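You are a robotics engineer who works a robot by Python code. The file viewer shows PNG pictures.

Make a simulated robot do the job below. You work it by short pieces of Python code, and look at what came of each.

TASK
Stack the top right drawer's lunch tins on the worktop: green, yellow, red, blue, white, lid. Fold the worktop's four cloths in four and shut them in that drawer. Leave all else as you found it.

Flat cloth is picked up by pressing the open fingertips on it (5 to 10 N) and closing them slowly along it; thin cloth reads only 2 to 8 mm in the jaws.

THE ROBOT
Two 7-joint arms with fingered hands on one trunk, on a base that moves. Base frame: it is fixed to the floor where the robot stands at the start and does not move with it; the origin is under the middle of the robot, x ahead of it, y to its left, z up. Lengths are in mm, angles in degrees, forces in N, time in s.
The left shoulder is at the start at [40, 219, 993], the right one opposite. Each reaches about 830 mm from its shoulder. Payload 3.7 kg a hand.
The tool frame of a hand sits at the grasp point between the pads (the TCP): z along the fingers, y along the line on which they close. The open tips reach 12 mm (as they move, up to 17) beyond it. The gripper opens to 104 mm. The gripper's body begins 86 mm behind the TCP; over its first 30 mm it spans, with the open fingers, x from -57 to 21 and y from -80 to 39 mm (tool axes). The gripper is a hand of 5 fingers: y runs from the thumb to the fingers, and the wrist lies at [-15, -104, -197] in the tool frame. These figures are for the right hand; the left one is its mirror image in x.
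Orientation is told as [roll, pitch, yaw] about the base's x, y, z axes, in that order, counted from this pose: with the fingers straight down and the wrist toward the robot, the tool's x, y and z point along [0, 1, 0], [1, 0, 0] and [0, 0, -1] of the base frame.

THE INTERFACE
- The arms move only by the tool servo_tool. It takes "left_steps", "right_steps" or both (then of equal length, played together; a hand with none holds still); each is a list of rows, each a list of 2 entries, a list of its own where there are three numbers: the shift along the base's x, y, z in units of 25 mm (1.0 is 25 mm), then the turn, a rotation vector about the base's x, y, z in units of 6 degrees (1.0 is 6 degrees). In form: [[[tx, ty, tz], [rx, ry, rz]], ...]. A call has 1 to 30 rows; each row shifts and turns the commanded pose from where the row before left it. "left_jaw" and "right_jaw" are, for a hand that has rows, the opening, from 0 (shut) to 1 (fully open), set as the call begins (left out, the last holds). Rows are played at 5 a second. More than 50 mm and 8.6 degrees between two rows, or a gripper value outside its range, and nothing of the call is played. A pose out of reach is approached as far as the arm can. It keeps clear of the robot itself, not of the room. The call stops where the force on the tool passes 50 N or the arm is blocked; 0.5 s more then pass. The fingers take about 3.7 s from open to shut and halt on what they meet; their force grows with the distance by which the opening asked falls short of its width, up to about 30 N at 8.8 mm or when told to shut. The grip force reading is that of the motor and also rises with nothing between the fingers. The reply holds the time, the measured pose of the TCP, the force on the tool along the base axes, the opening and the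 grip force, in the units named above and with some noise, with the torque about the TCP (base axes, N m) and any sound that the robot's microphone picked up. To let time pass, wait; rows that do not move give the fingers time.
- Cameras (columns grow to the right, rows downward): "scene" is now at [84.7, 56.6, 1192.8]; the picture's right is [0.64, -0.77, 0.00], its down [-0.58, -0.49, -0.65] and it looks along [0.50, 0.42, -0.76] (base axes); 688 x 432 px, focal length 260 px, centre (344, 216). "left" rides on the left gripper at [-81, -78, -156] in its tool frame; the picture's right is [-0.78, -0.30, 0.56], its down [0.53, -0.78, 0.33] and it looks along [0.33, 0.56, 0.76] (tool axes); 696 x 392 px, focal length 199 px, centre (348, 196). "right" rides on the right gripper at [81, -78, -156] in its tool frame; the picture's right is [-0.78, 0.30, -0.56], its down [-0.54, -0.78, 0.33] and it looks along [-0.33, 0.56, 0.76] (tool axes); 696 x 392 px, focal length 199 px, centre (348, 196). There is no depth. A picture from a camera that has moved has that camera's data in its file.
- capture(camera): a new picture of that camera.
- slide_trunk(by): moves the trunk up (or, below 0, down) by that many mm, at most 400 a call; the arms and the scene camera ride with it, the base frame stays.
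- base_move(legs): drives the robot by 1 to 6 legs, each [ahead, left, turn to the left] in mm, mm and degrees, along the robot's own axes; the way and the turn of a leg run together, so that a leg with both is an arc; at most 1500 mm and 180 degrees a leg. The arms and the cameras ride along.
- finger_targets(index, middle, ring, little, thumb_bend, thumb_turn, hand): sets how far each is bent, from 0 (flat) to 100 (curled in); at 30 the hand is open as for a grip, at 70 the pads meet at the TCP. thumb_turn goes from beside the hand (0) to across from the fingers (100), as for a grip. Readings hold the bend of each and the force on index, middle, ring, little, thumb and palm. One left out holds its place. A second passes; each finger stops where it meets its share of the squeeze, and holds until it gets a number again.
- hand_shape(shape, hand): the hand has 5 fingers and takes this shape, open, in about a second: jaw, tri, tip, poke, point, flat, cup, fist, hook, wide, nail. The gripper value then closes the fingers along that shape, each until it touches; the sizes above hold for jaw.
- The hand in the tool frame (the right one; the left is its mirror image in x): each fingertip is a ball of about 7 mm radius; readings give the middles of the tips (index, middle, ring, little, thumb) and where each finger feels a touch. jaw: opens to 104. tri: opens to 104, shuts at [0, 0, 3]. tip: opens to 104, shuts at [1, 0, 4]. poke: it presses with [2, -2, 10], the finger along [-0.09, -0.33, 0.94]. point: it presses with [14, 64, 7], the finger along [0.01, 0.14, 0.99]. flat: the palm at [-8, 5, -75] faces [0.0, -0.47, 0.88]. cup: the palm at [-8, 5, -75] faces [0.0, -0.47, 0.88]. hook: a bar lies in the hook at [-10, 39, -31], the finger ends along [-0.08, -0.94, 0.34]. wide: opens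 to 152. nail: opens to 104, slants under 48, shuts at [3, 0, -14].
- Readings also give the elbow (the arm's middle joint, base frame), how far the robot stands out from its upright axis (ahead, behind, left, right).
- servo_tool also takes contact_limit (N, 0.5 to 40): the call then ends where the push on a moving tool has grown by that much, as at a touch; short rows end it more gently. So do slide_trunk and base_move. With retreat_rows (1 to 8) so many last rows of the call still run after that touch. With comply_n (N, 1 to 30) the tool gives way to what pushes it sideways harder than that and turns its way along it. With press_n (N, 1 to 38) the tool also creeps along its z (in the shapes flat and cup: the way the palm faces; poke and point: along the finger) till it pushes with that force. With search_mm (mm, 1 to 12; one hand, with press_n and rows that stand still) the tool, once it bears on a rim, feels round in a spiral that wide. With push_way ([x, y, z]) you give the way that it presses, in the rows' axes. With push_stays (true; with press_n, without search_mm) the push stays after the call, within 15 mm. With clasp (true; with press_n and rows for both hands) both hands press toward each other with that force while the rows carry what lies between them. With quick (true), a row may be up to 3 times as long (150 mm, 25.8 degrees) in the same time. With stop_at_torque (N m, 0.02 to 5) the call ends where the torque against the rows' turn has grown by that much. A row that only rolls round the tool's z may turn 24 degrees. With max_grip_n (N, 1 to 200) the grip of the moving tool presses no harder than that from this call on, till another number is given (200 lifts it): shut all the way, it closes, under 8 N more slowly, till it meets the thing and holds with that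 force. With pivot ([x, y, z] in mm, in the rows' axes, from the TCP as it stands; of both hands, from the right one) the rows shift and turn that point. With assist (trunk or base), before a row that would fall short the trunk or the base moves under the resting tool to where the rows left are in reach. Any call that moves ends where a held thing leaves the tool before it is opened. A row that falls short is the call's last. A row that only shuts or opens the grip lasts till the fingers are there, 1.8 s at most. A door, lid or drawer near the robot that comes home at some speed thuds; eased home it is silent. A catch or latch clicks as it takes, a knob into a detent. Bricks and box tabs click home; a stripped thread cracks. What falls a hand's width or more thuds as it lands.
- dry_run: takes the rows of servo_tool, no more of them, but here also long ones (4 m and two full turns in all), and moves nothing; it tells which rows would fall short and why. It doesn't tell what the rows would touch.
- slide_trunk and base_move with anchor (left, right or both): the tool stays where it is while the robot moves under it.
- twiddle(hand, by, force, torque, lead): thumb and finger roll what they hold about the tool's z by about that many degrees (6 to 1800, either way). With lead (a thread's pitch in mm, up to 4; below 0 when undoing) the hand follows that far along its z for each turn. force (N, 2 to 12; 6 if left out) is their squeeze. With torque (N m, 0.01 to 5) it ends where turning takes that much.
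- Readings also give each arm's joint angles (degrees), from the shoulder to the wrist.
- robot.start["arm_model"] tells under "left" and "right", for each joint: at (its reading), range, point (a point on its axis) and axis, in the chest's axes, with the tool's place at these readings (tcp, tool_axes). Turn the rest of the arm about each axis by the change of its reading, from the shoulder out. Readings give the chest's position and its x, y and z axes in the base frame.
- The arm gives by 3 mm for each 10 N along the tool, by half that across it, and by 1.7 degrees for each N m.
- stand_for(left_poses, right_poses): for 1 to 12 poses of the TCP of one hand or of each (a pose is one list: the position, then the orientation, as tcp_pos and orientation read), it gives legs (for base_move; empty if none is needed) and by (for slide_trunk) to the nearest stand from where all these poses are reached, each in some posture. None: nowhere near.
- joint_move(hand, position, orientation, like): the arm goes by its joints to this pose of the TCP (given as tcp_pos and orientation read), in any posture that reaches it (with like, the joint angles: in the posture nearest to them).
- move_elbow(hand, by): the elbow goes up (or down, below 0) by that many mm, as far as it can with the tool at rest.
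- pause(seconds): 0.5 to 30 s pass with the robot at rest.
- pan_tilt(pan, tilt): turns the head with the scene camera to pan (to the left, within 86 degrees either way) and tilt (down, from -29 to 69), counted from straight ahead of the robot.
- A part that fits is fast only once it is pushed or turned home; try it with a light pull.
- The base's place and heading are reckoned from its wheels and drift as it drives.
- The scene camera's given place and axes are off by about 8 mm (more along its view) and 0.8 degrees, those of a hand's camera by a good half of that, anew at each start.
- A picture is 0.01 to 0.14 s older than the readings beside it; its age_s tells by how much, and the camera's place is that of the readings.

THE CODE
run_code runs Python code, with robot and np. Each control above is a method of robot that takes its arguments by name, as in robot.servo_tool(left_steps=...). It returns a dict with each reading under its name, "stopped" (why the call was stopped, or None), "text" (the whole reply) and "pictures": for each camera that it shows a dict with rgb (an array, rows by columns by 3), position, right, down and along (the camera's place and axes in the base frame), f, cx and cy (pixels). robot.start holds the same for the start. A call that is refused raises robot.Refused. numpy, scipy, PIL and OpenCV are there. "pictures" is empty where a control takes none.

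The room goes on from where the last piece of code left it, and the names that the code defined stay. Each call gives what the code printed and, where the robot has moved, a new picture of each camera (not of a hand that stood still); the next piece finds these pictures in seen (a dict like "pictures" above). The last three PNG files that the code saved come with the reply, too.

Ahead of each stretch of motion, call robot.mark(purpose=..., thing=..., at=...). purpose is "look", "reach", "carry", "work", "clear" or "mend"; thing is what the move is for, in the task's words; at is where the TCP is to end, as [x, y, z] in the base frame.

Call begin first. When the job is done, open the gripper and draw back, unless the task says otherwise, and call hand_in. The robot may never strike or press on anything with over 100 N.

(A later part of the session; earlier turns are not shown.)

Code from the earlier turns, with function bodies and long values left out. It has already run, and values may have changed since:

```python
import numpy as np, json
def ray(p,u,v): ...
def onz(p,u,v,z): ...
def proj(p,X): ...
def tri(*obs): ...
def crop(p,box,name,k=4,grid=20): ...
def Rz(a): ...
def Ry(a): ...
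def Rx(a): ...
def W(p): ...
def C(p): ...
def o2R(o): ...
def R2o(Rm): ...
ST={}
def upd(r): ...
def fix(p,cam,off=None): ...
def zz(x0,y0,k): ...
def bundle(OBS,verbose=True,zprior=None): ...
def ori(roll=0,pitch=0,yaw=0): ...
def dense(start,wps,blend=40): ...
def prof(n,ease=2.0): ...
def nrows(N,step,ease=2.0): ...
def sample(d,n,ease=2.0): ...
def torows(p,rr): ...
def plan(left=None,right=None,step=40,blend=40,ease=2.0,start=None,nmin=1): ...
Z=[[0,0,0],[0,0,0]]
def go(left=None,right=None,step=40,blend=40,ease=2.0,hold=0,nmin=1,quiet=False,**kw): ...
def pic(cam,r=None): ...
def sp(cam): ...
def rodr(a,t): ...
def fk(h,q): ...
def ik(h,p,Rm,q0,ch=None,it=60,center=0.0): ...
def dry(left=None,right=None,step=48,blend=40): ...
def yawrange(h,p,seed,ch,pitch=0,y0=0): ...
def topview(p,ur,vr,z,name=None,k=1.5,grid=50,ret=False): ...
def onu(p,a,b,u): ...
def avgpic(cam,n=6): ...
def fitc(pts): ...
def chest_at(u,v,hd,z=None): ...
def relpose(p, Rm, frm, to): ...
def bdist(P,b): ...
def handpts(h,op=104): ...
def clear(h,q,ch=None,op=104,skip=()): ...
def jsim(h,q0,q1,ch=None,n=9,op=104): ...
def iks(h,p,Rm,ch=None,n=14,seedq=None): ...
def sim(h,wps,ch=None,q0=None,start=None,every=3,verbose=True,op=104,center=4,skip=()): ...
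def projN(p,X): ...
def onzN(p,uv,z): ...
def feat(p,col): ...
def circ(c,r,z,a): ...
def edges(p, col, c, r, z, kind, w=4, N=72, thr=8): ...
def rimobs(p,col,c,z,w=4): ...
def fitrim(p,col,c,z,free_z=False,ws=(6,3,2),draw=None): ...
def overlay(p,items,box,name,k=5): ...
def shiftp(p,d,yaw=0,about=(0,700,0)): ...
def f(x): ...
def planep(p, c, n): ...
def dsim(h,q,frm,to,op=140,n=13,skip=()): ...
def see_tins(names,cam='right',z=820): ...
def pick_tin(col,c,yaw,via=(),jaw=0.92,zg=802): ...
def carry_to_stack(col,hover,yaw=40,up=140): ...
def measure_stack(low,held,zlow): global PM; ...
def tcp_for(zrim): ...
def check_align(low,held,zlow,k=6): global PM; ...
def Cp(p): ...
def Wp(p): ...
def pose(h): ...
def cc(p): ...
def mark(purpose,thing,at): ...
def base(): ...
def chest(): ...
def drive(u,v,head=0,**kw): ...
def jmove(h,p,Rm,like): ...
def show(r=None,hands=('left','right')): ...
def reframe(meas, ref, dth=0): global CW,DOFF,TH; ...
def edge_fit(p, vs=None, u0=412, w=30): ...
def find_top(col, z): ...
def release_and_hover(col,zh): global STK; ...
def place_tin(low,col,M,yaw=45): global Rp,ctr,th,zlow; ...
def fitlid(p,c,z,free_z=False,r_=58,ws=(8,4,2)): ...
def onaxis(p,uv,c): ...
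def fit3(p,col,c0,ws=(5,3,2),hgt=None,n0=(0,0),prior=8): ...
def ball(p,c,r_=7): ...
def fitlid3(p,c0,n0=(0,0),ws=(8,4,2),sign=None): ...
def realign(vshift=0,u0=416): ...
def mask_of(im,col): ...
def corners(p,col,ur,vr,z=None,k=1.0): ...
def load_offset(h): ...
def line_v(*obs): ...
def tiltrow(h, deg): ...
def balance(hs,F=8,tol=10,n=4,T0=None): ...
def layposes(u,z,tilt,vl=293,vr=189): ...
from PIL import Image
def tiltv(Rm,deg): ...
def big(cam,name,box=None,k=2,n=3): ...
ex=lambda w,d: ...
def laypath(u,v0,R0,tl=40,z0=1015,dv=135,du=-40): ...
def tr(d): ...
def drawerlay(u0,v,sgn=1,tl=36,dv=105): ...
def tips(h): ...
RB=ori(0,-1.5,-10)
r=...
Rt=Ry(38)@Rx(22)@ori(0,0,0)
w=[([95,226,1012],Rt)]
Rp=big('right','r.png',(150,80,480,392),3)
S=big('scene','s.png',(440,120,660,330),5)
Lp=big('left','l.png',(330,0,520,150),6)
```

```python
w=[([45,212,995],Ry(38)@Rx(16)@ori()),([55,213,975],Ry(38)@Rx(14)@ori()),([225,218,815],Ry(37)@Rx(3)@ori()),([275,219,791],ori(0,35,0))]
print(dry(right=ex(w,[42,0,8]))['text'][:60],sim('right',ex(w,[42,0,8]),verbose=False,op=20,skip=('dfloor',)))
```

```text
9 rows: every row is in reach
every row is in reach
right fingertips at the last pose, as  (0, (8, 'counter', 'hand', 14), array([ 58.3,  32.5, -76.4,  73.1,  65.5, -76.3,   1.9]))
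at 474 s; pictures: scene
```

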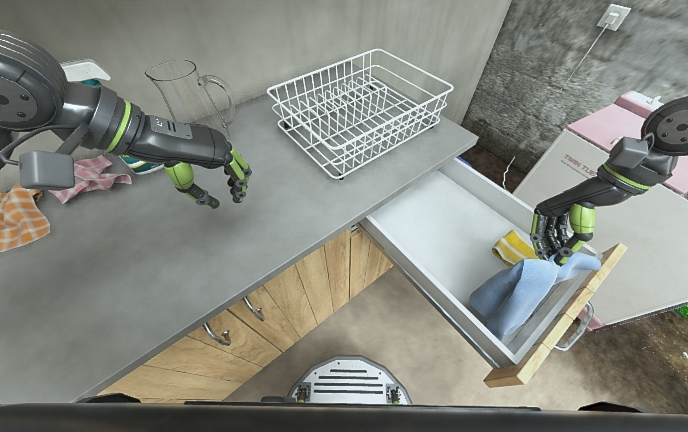

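```python
go(right=w[:2]+[([140,215.5,895],Ry(37.5)@Rx(8.5)@ori())],step=14,blend=15)
Rp=big('right','r.png',(100,60,480,392),3);S=big('scene','s.png',(420,150,640,360),5);Lp=big('left','l.png',(330,0,520,150),6)
```

```text
right p [140.  216.1 895.1] o [ 8.9 37.3 -0.4] F [ 0.6 -0.8 -0.8] open 5.2 gf 30.6 ff [0.0, 0.0, 0.0, 0.0, 0.1, 0.0] q [ 52.  67. -65. 108.  80. -84.   6.] elb [-119.  188. 1149.]
base [ 68.8 678.1 -38. ] chest z 1229.5 t 478.0
at 478 s; pictures: scene, right, r.png, s.png, l.png
```

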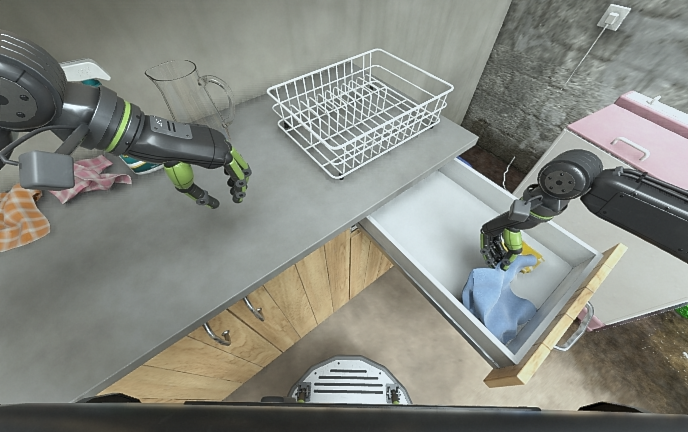

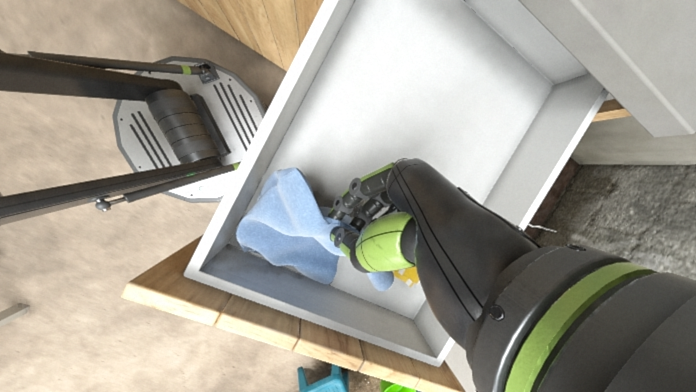

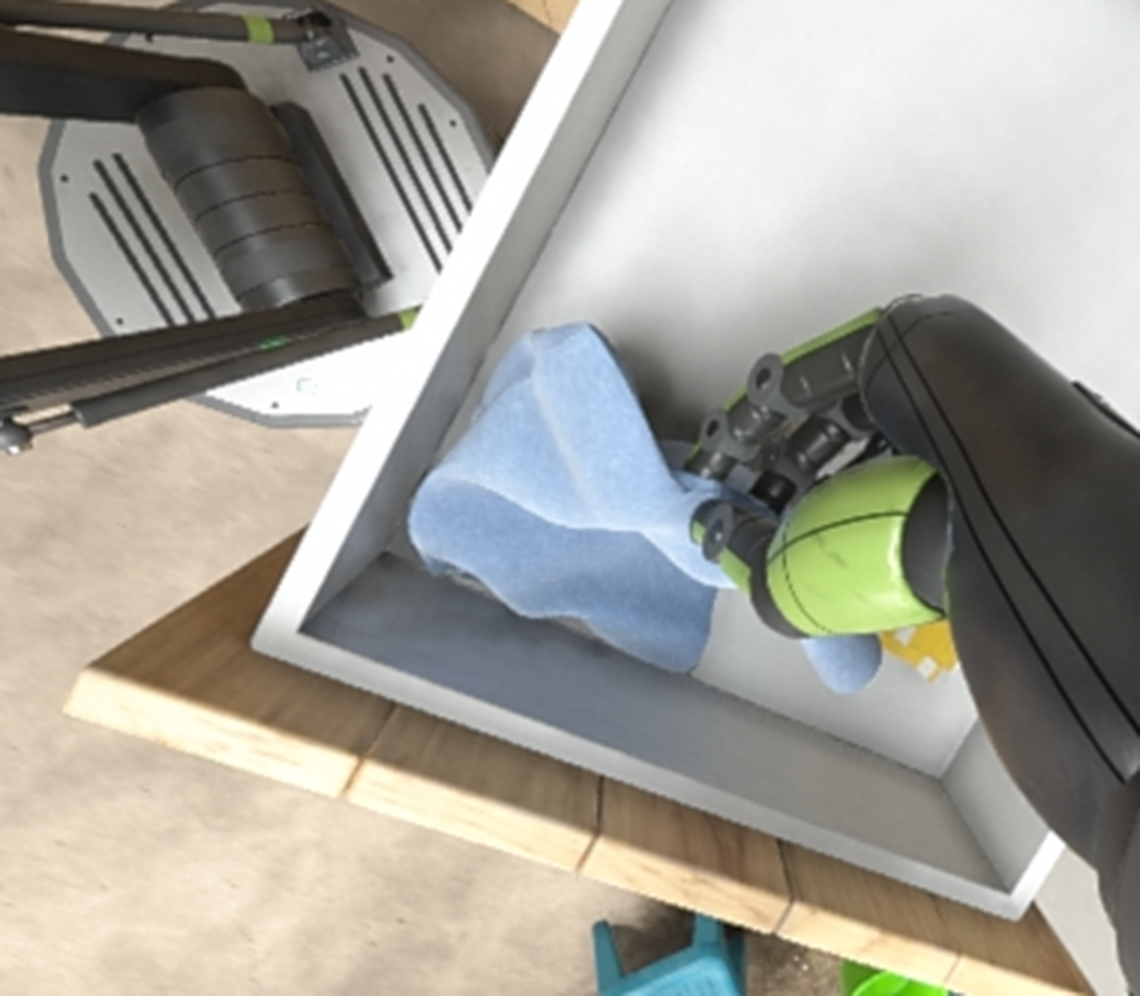

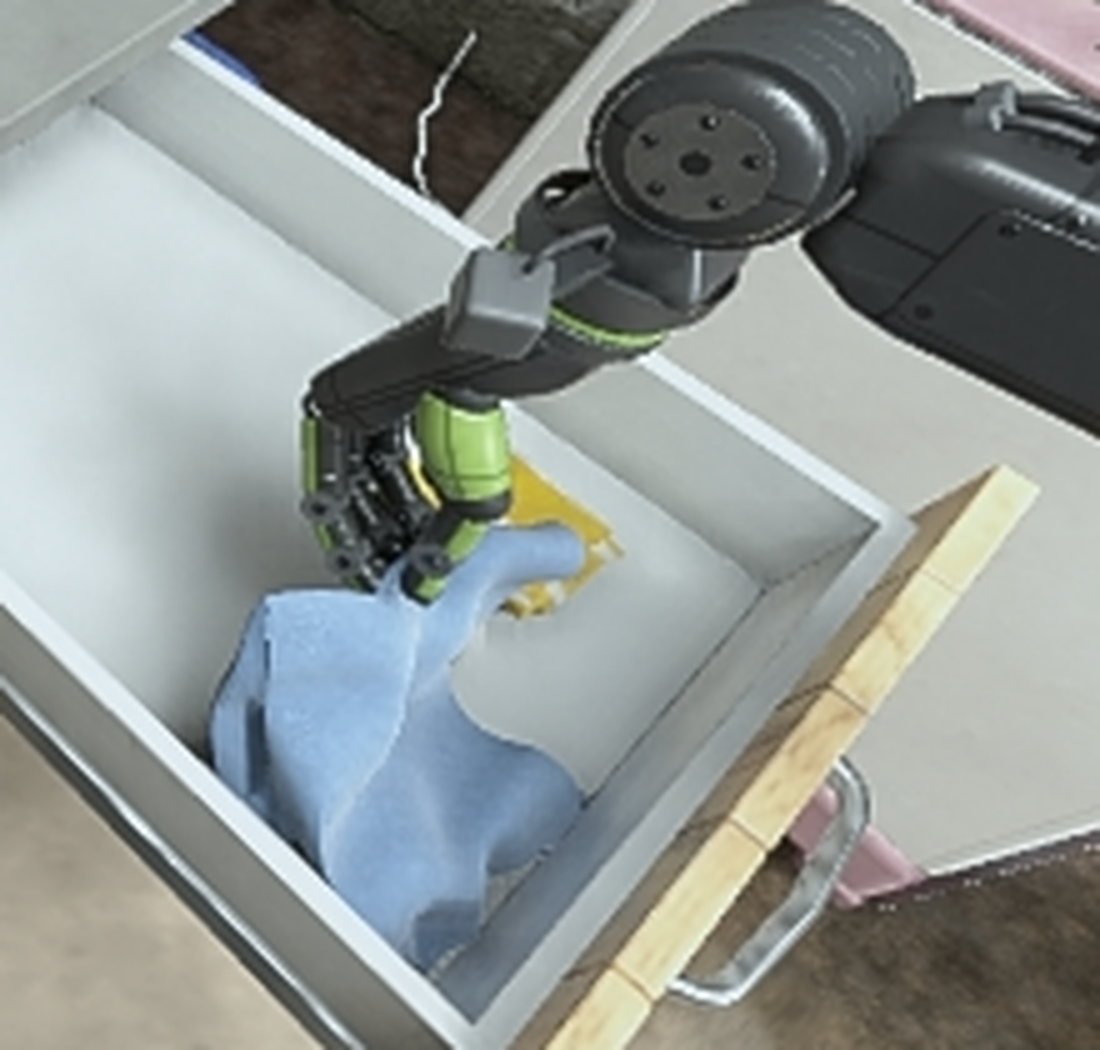

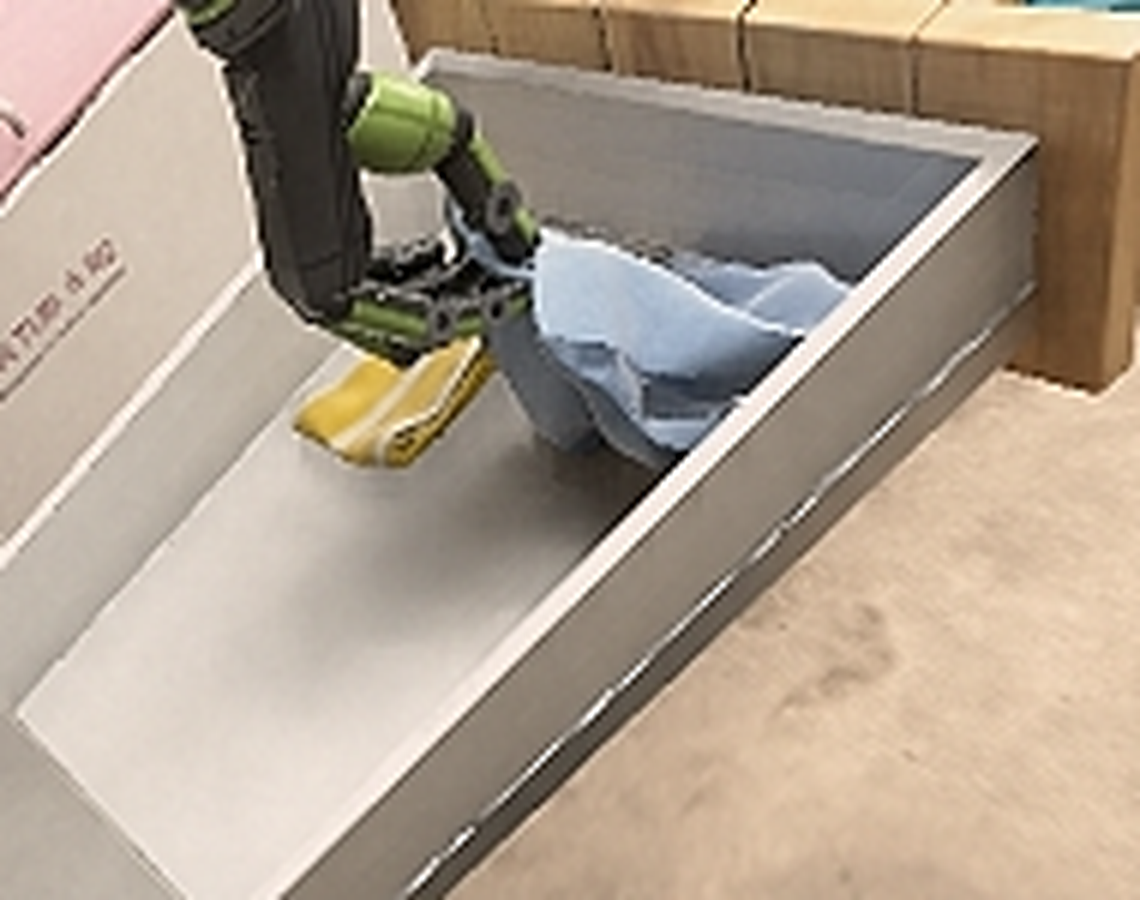

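```python
go(right=[([205,219,862],Ry(37)@Rx(5)@ori()),([250,221,815],Ry(36)@Rx(2)@ori()),([277,222,791],ori(0,34,0))],step=14,blend=15,hold=1)
Rp=big('right','r.png',(60,60,480,392),3);S=big('scene','s.png',(400,150,620,360),5);Lp=big('left','l.png',(330,0,520,150),6)
```

```text
right p [277.6 221.6 791.6] o [-0.4 34.1  0. ] F [ 0.4 -1.  -0.7] open 5.2 gf 29.8 ff [0.0, 0.1, 0.0, 0.1, 0.0, 0.0] q [ 53.  40. -73.  83.  62. -76.   4.] elb [  13.  209. 1079.]
base [ 68.8 678.1 -38. ] chest z 1229.1 t 481.6
at 482 s; pictures: scene, right, r.png, s.png, l.png
```

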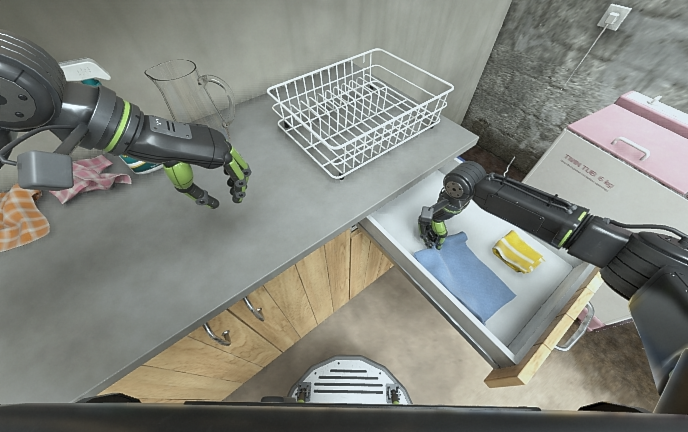

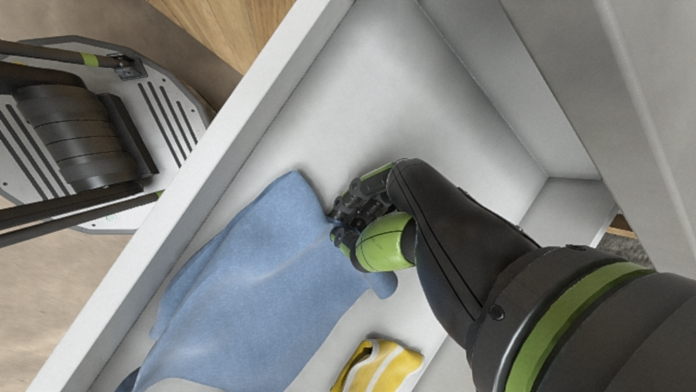

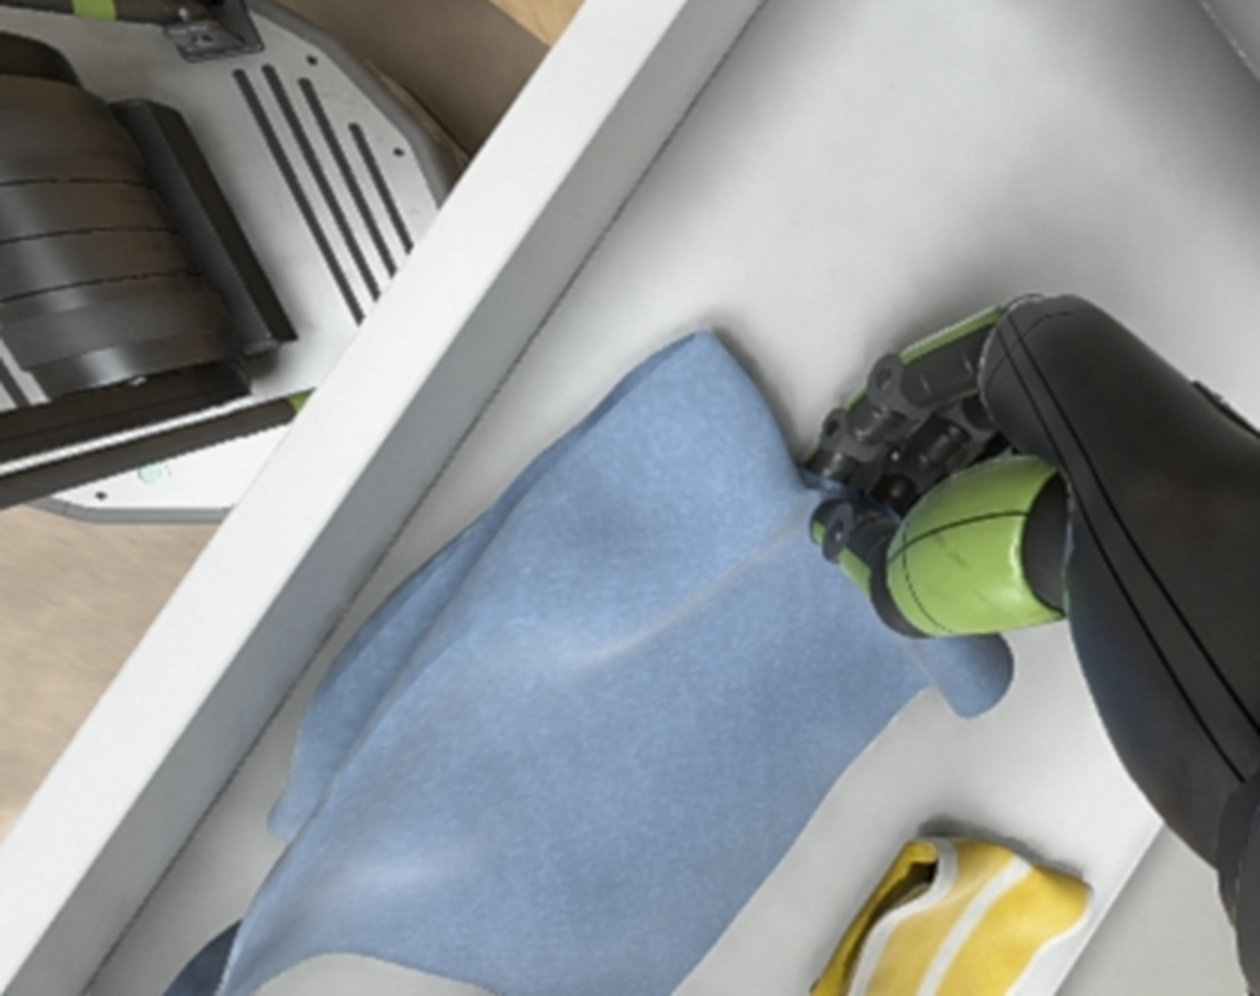

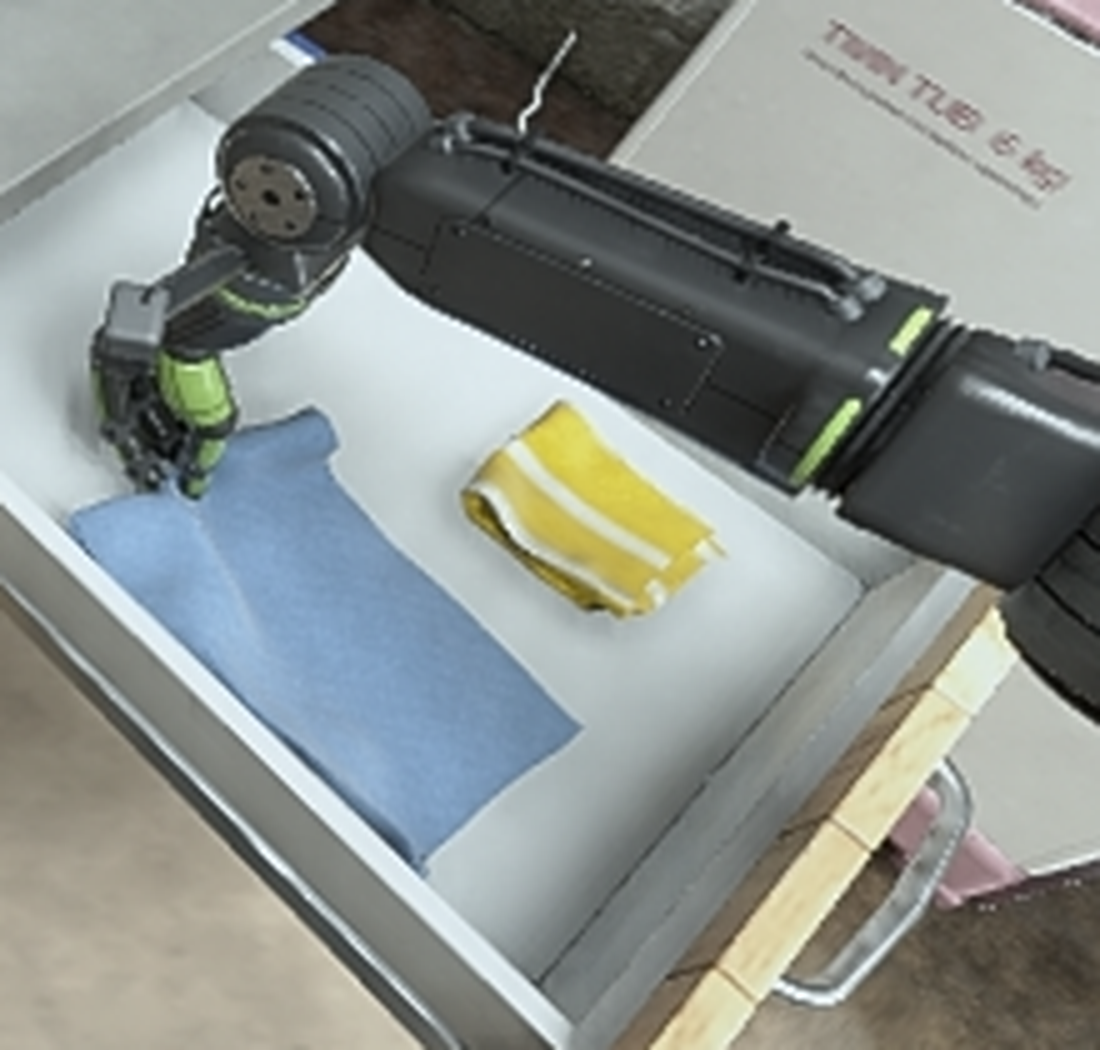

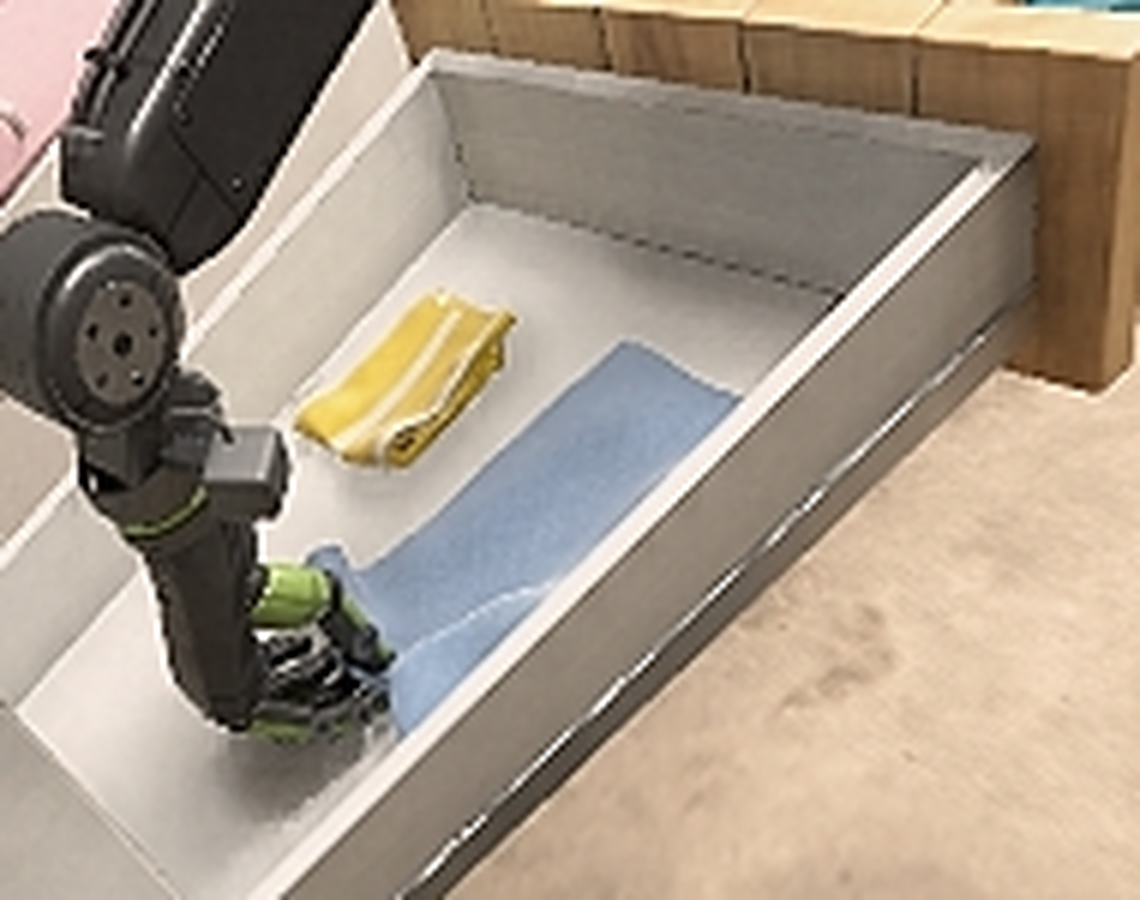

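```python
topview(Rp,(20,360),(60,340),776,'tv.png',k=3,grid=25);topview(S,(20,360),(60,340),776,'tv2.png',k=3,grid=25)
Image.fromarray(np.clip(Rp['rgb'],0,255).astype(np.uint8)[150:392,80:420]).resize((1360,968),Image.LANCZOS).save('r.png')
```

```text
at 482 s; pictures: tv.png, tv2.png, r.png
```

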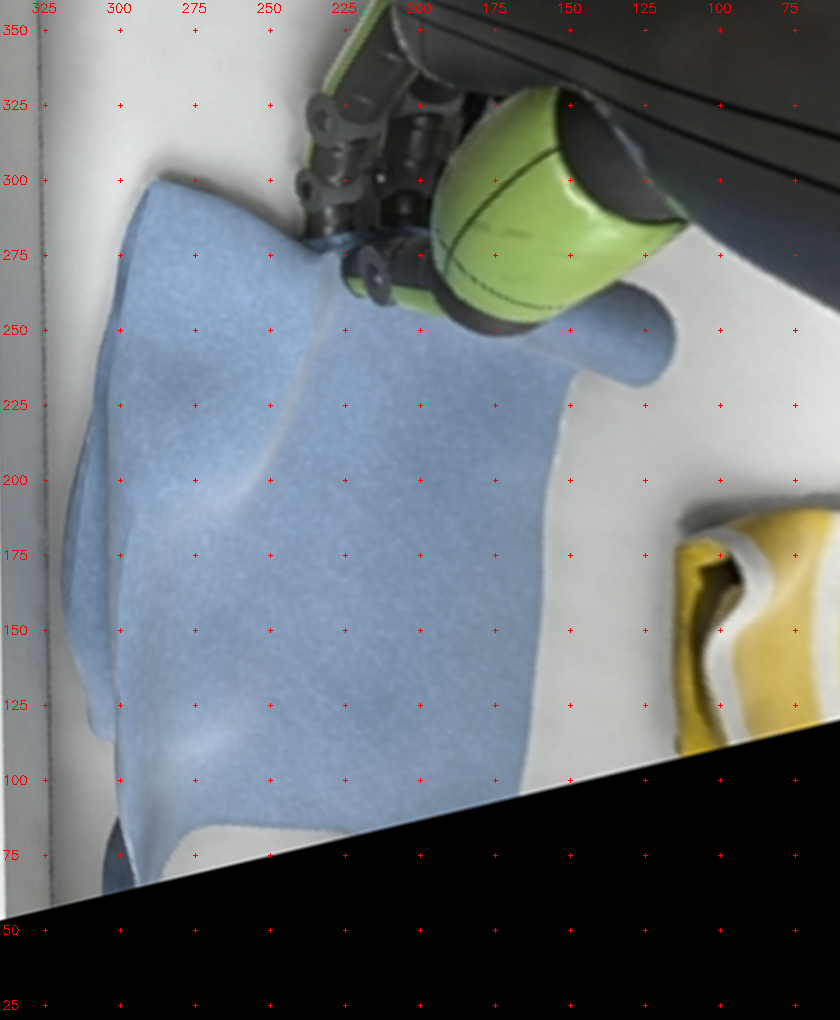

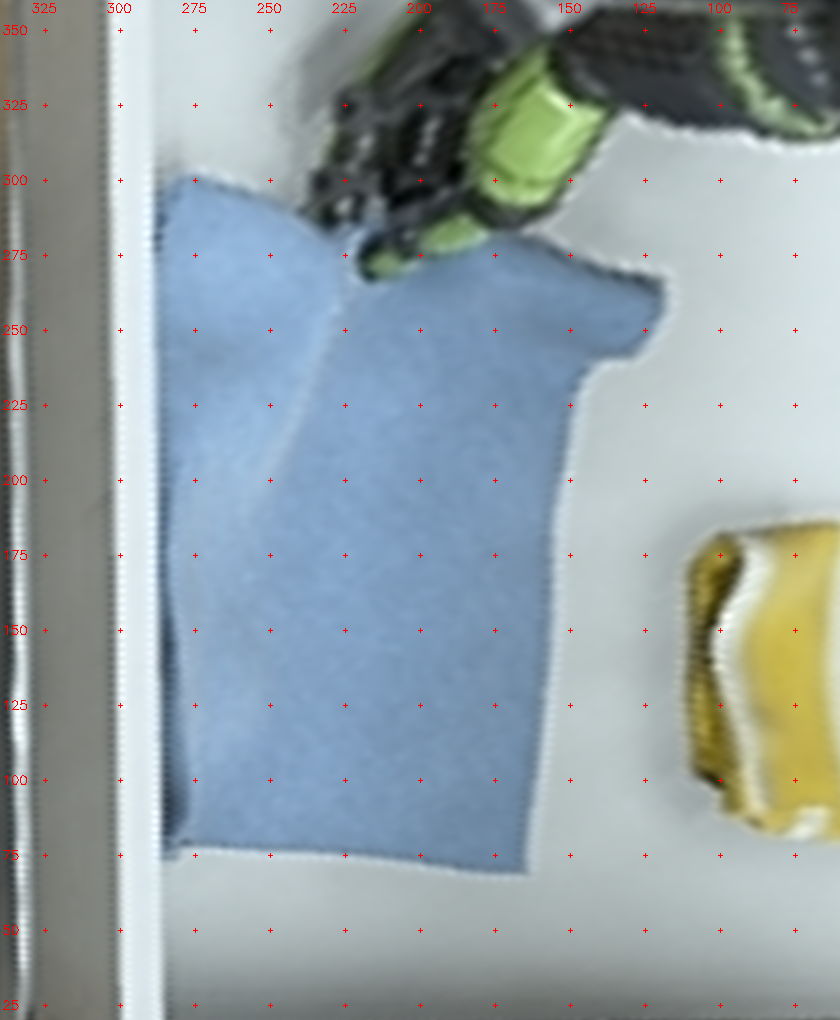

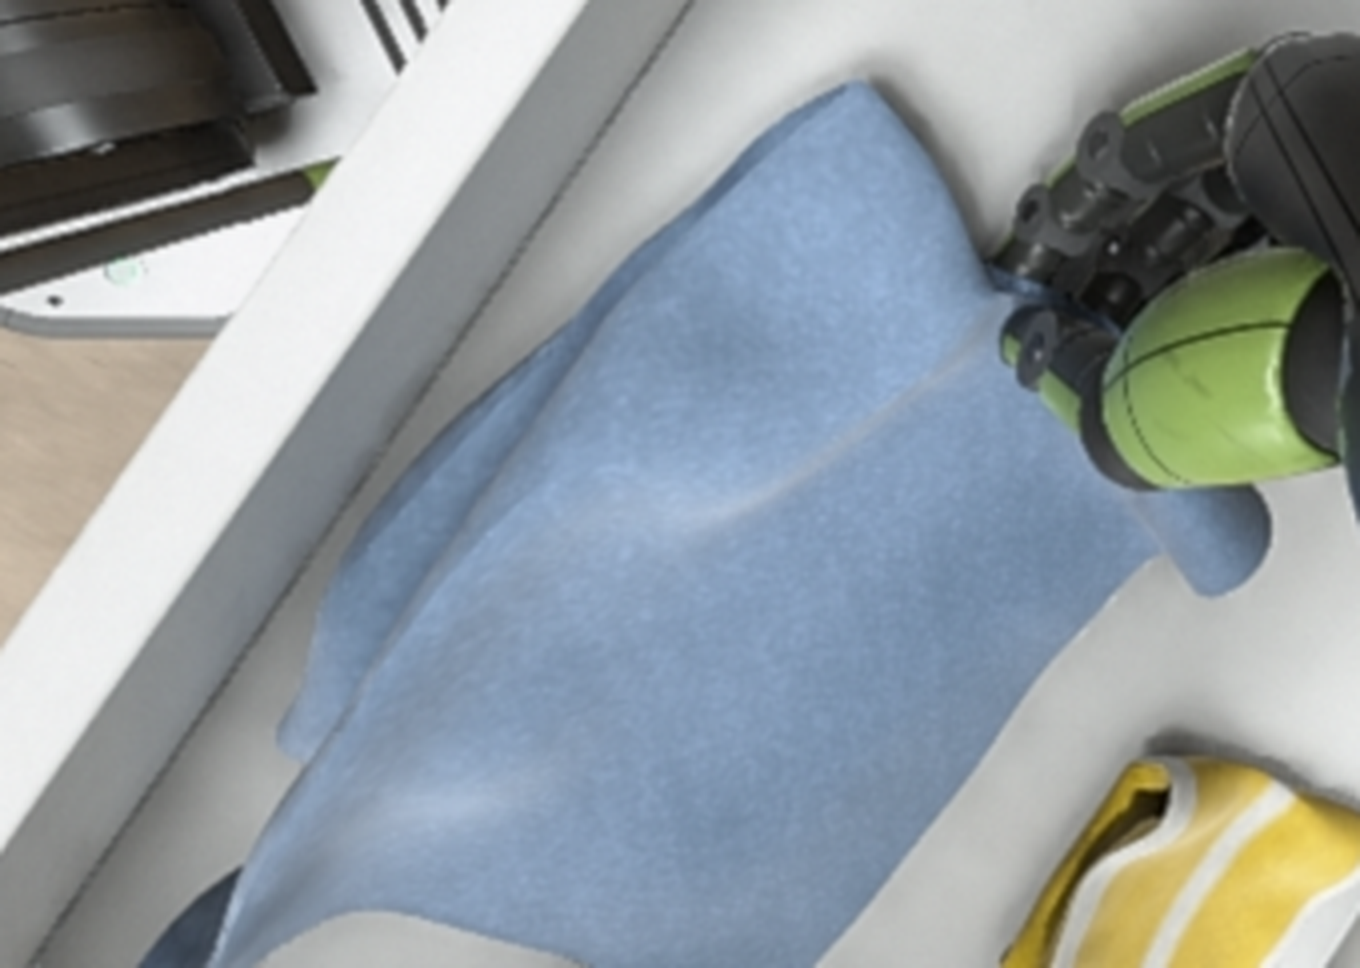

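```python
mark('clear','blue cloth',[250,200,930])
def trr(d,rv): return [(W(np.array(d,float))/25).tolist(),(W(np.array(rv,float))/6).tolist()]
rows=[tr([0,0,1.5]),tr([0,0,2.5]),tr([1,0,1.5]),trr([3,-1,0],[0,-1,0]),trr([7,-2,-1],[0,-2,0]),trr([10,-3,-1],[0,-3,0]),trr([12,-4,0],[0,-3,0]),trr([12,-4,1],[0,-3,0]),trr([8,-2,6],[0,-3,0])]
r=robot.servo_tool(right_steps=rows,right_jaw=0.2);show(r,['right'])
go(right=[([322,204,850],ori(0,16,0)),([240,200,930],ori(0,15,0))],step=30)
Rp=big('right','r.png',None,2);S=big('scene','s.png',(400,150,620,360),5);topview(Rp,(20,360),(60,340),776,'tv.png',k=3,grid=25)
```

```text
right p [329.9 205.5 801.7] o [-0.6 19.3 -0.1] F [ 0.6 -0.6 -0.7] open 19.9 gf 0.1 ff [0.1, 0.1, 0.0, 0.1, 0.0, 0.0] q [ 51.  40. -68.  83.  61. -64.   1.] elb [   6.  208. 1077.]
base [ 68.8 678.1 -38. ] chest z 1229.1 t 484.3
right p [239.1 199.9 928.9] o [ 0.2 14.9  0.1] F [ 0.4 -0.5 -0.1] open 19.9 gf 0.0 ff [0.0, 0.0, 0.0, 0.0, 0.0, 0.1] q [ 53.  64. -60. 110.  73. -69.   4.] elb [-106.  186. 1148.]
base [ 68.8 678.1 -38. ] chest z 1230.5 t 486.1
at 486 s; pictures: scene, right, r.png, s.png, tv.png
```

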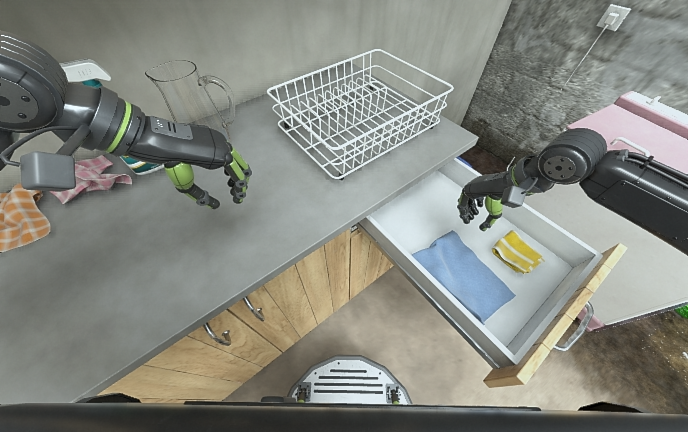

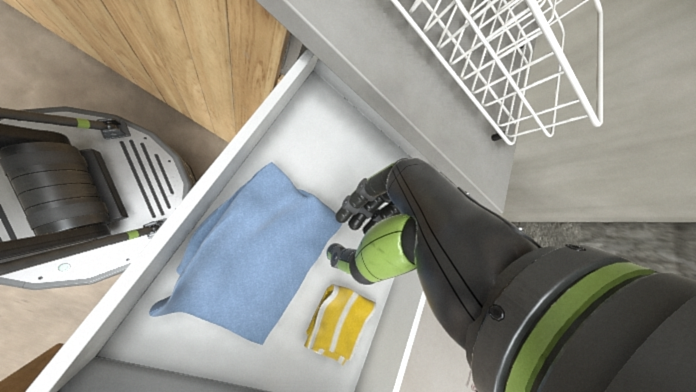

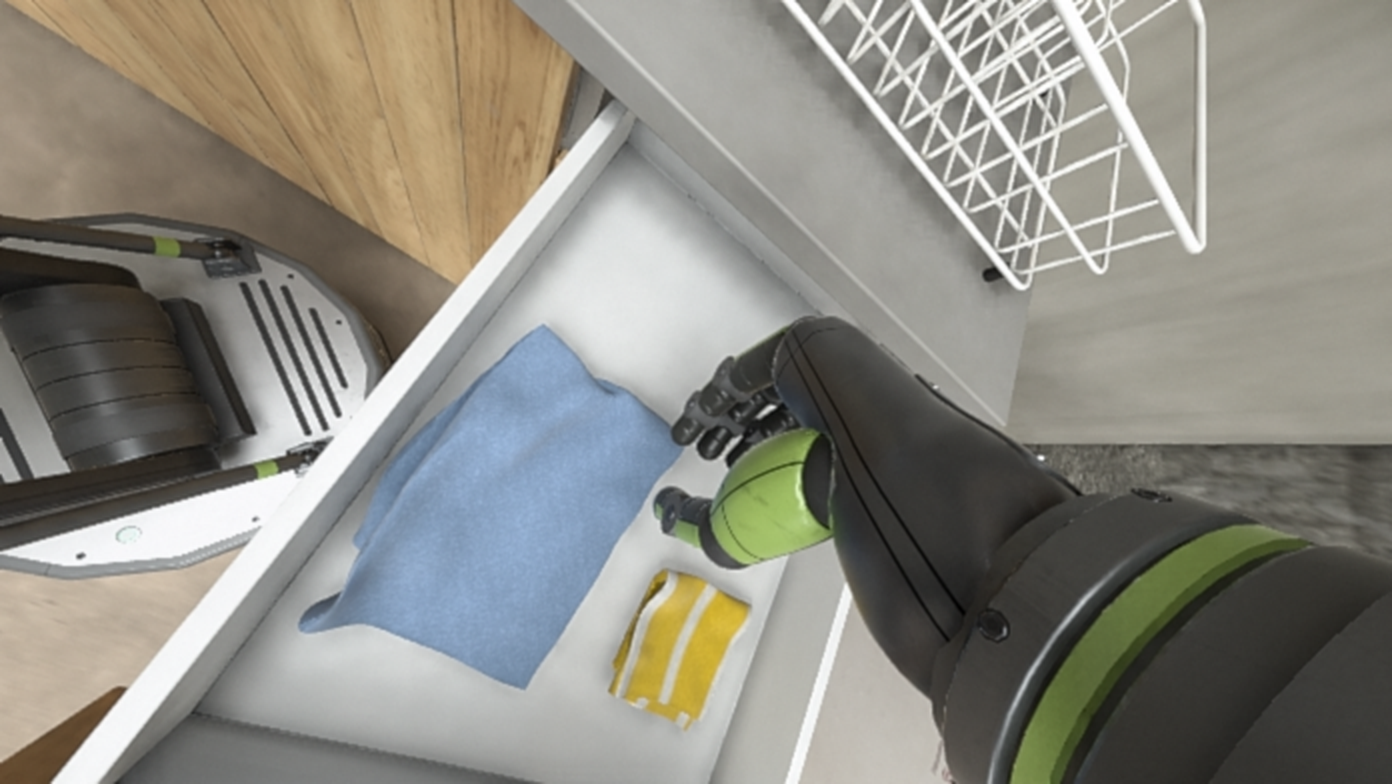

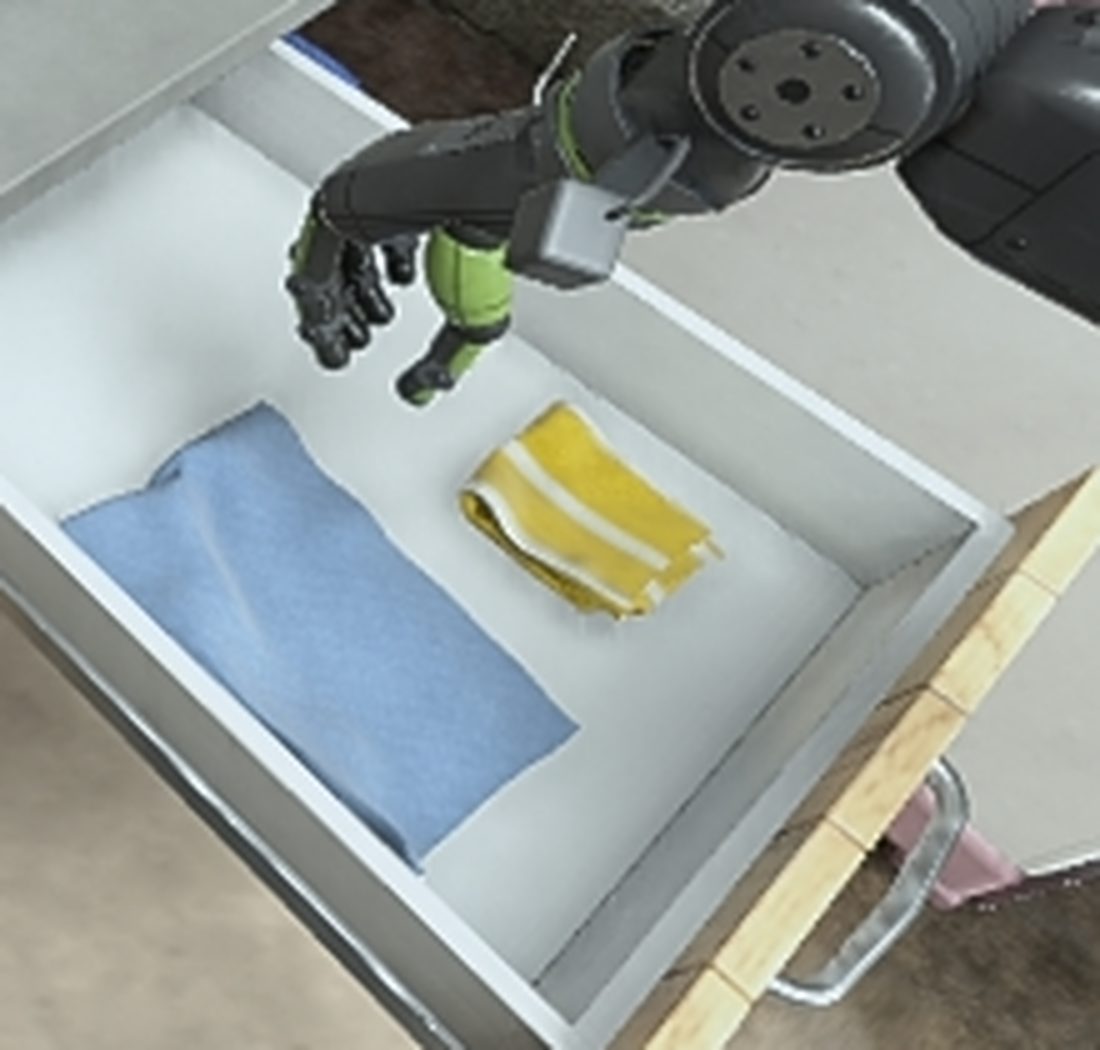

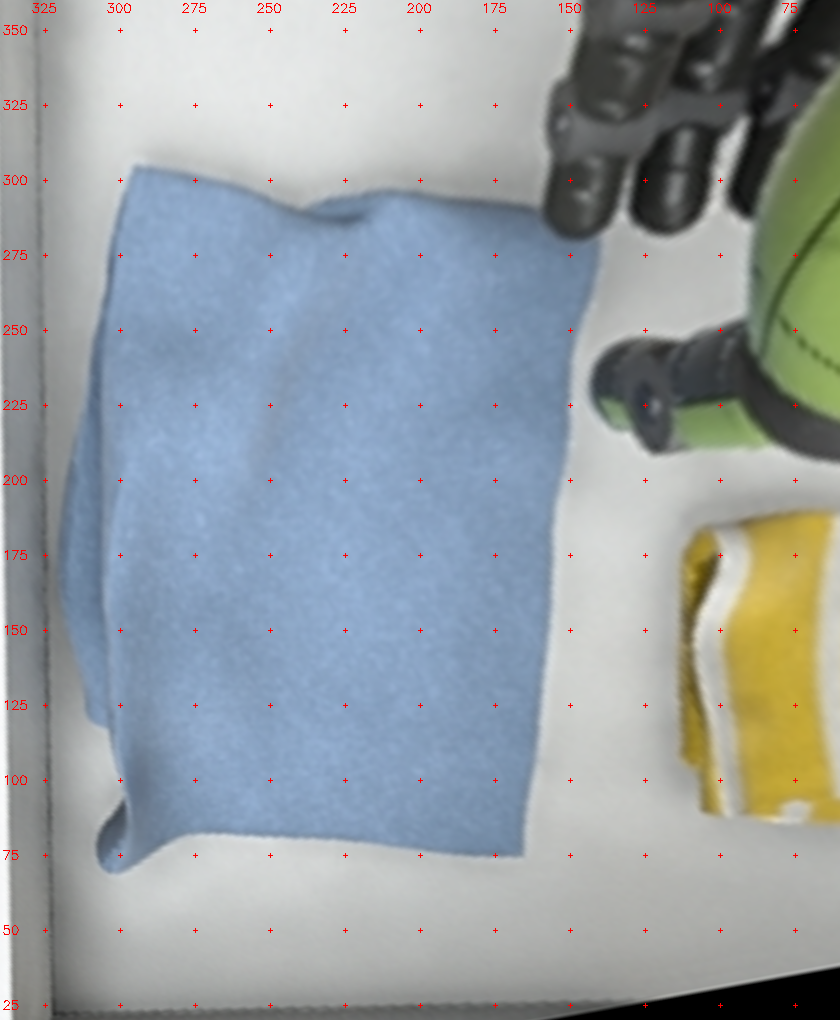

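```python
st=(120,930,0)
p,Rm=relpose([600,790,1095],ori(0,-10,15),st,base());print(p,R2o(Rm))
w=[([260,220,1000],ori(0,5,-8)),(p,Rm)]
e,c,q=sim('right',w,verbose=False,op=20);print(e,c,q.round(),dry(right=w)['text'][:50])
print(dsim('right',q,base(),st,op=20),dsim('left',ST['left_joint angles'],base(),st,op=20))
print(relpose(*pose('left'),base(),st)[0])
```

```text
[ 361.1  272.5 1095. ] [  0. -10. -23.]
5 rows: every row is in reach
0 (137, 'counter', 'fing', 2) [ 70.  48. -58. 126.  50. -84.  53.] every row is in reach
right fingertips at the last
(67, 'rack', 'tip', np.float64(0.33)) (33, 'stack', 'upper', np.float64(0.67))
[ 470.  1125.9 1100.7]
at 486 s; pictures: scene
```

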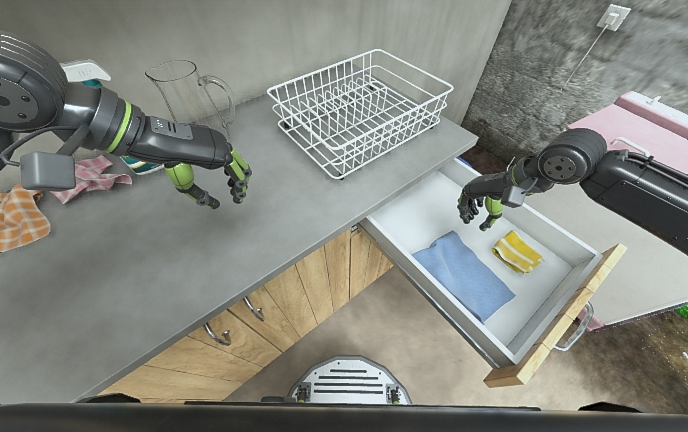

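```python
def drives(pts,**kw):
    b=np.array(base(),float);legs=[]
    for t in pts:
        d=(Rz(-b[2])@np.array([t[0]-b[0],t[1]-b[1],0]))[:2];a=t[2]-b[2];r=np.radians(a)
        if abs(r)>1e-4: d=np.linalg.solve(np.array([[np.sin(r),-(1-np.cos(r))],[1-np.cos(r),np.sin(r)]])/r,d)
        legs.append([float(d[0]),float(d[1]),float(a)]);b=np.array(t,float)
    return robot.base_move(legs=legs,**kw)
mid=(85,760,-4);st=(120,900,0)
print(dsim('right',q,base(),mid,op=20),dsim('left',ST['left_joint angles'],base(),mid,op=20),dsim('right',q,mid,st,op=20),dsim('left',ST['left_joint angles'],mid,st,op=20))
mark('reach','orange cloth',[600,760,1095])
go(right=w,step=42,quiet=True)
r=drives([mid,st]);show(r)
realign()
S=big('scene','s.png',(220,60,440,170),6,n=6)
```

```text
(55, 'rack', 'tip', np.float64(0.5)) (119, 'stack', 'upper', np.float64(0.75)) (137, 'rack', 'upper', np.float64(0.83)) (74, 'stack', 'fore', np.float64(1.0))
left p [ 485.5 1088.2 1100.2] o [  0.   -0.1 -64.2] F [ 0.3  0.1 -0.4] open 19.0 gf 0.0 ff [0.0, 0.0, 0.1, 0.0, 0.1, 0.0] q [ 55.  67. -33. 130.  98. -80.  -4.] elb [ 303. 1404. 1167.]
right p [ 605.5  748.8 1095.8] o [-0.1 -9.9 13.2] F [-0.1  0.3  0.1] open 19.9 gf 0.0 ff [0.1, 0.0, 0.1, 0.0, 0.1, 0.0] q [ 69.  48. -56. 125.  50. -85.  52.] elb [ 367.  452. 1159.]
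base [126.4 905.   -1.7] chest z 1230.1 t 491.6
realigned du -1.6 deg 0.2 56 82 base [124.7 904.   -1.5]
at 492 s; pictures: scene, right, left, s.png
```

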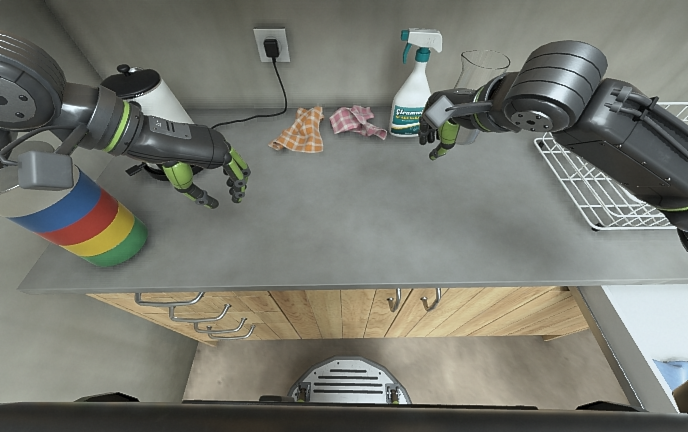

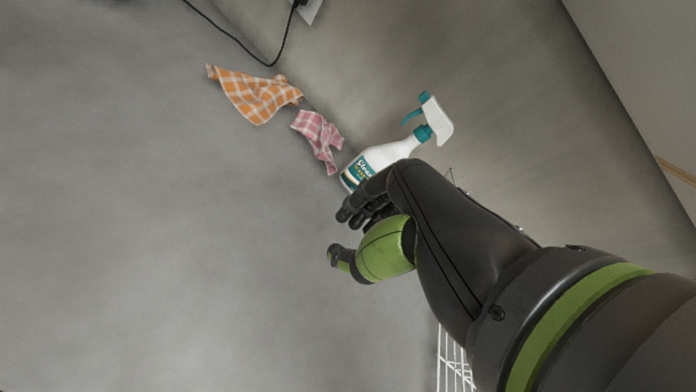

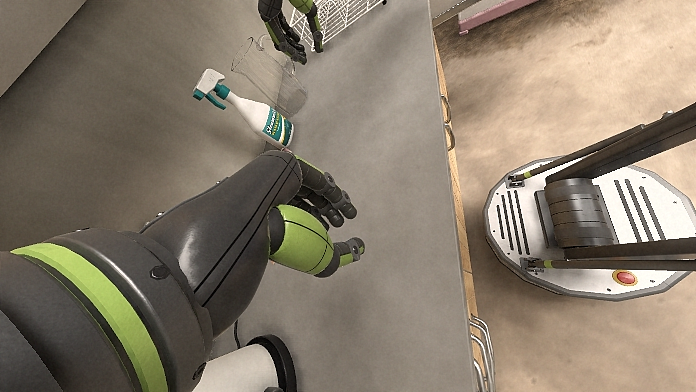

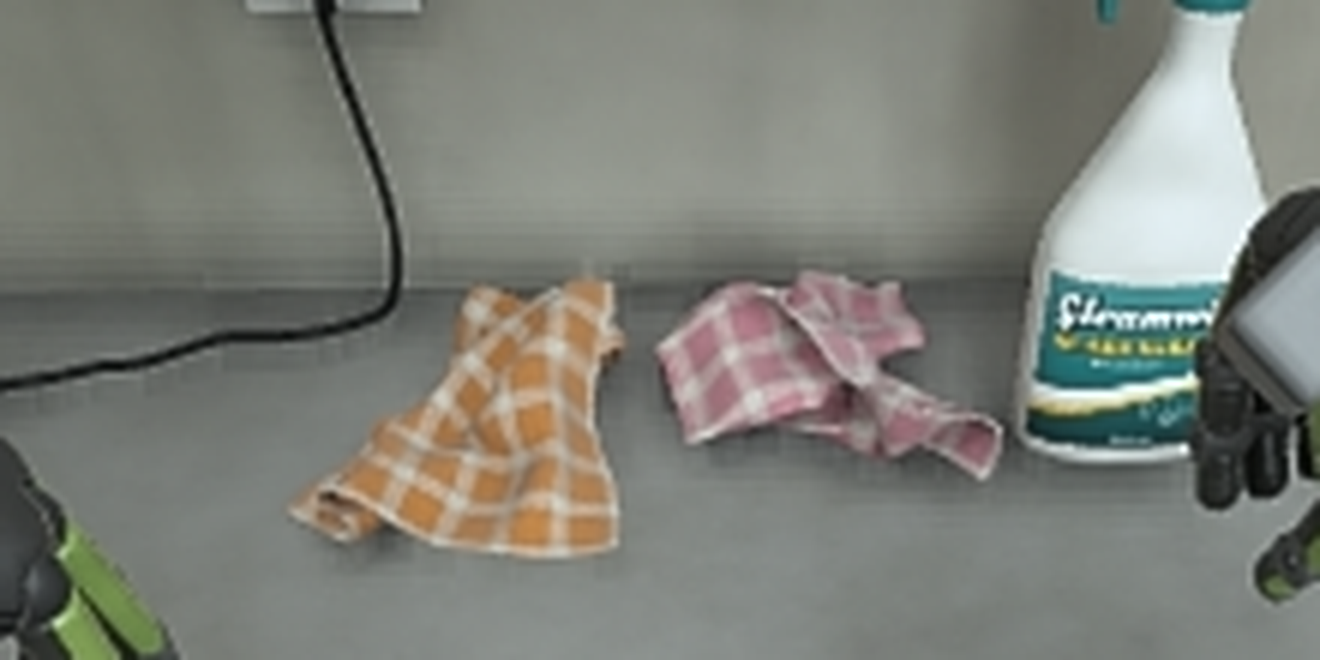

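```python
Rp=big('right','r.png',(190,45,370,190),7,n=8)
topview(S,(760,1040),(740,1160),920,'tv.png',k=3,grid=25);topview(Rp,(760,1040),(740,1160),920,'tv2.png',k=3,grid=25)
```

```text
at 492 s; pictures: r.png, tv.png, tv2.png
```

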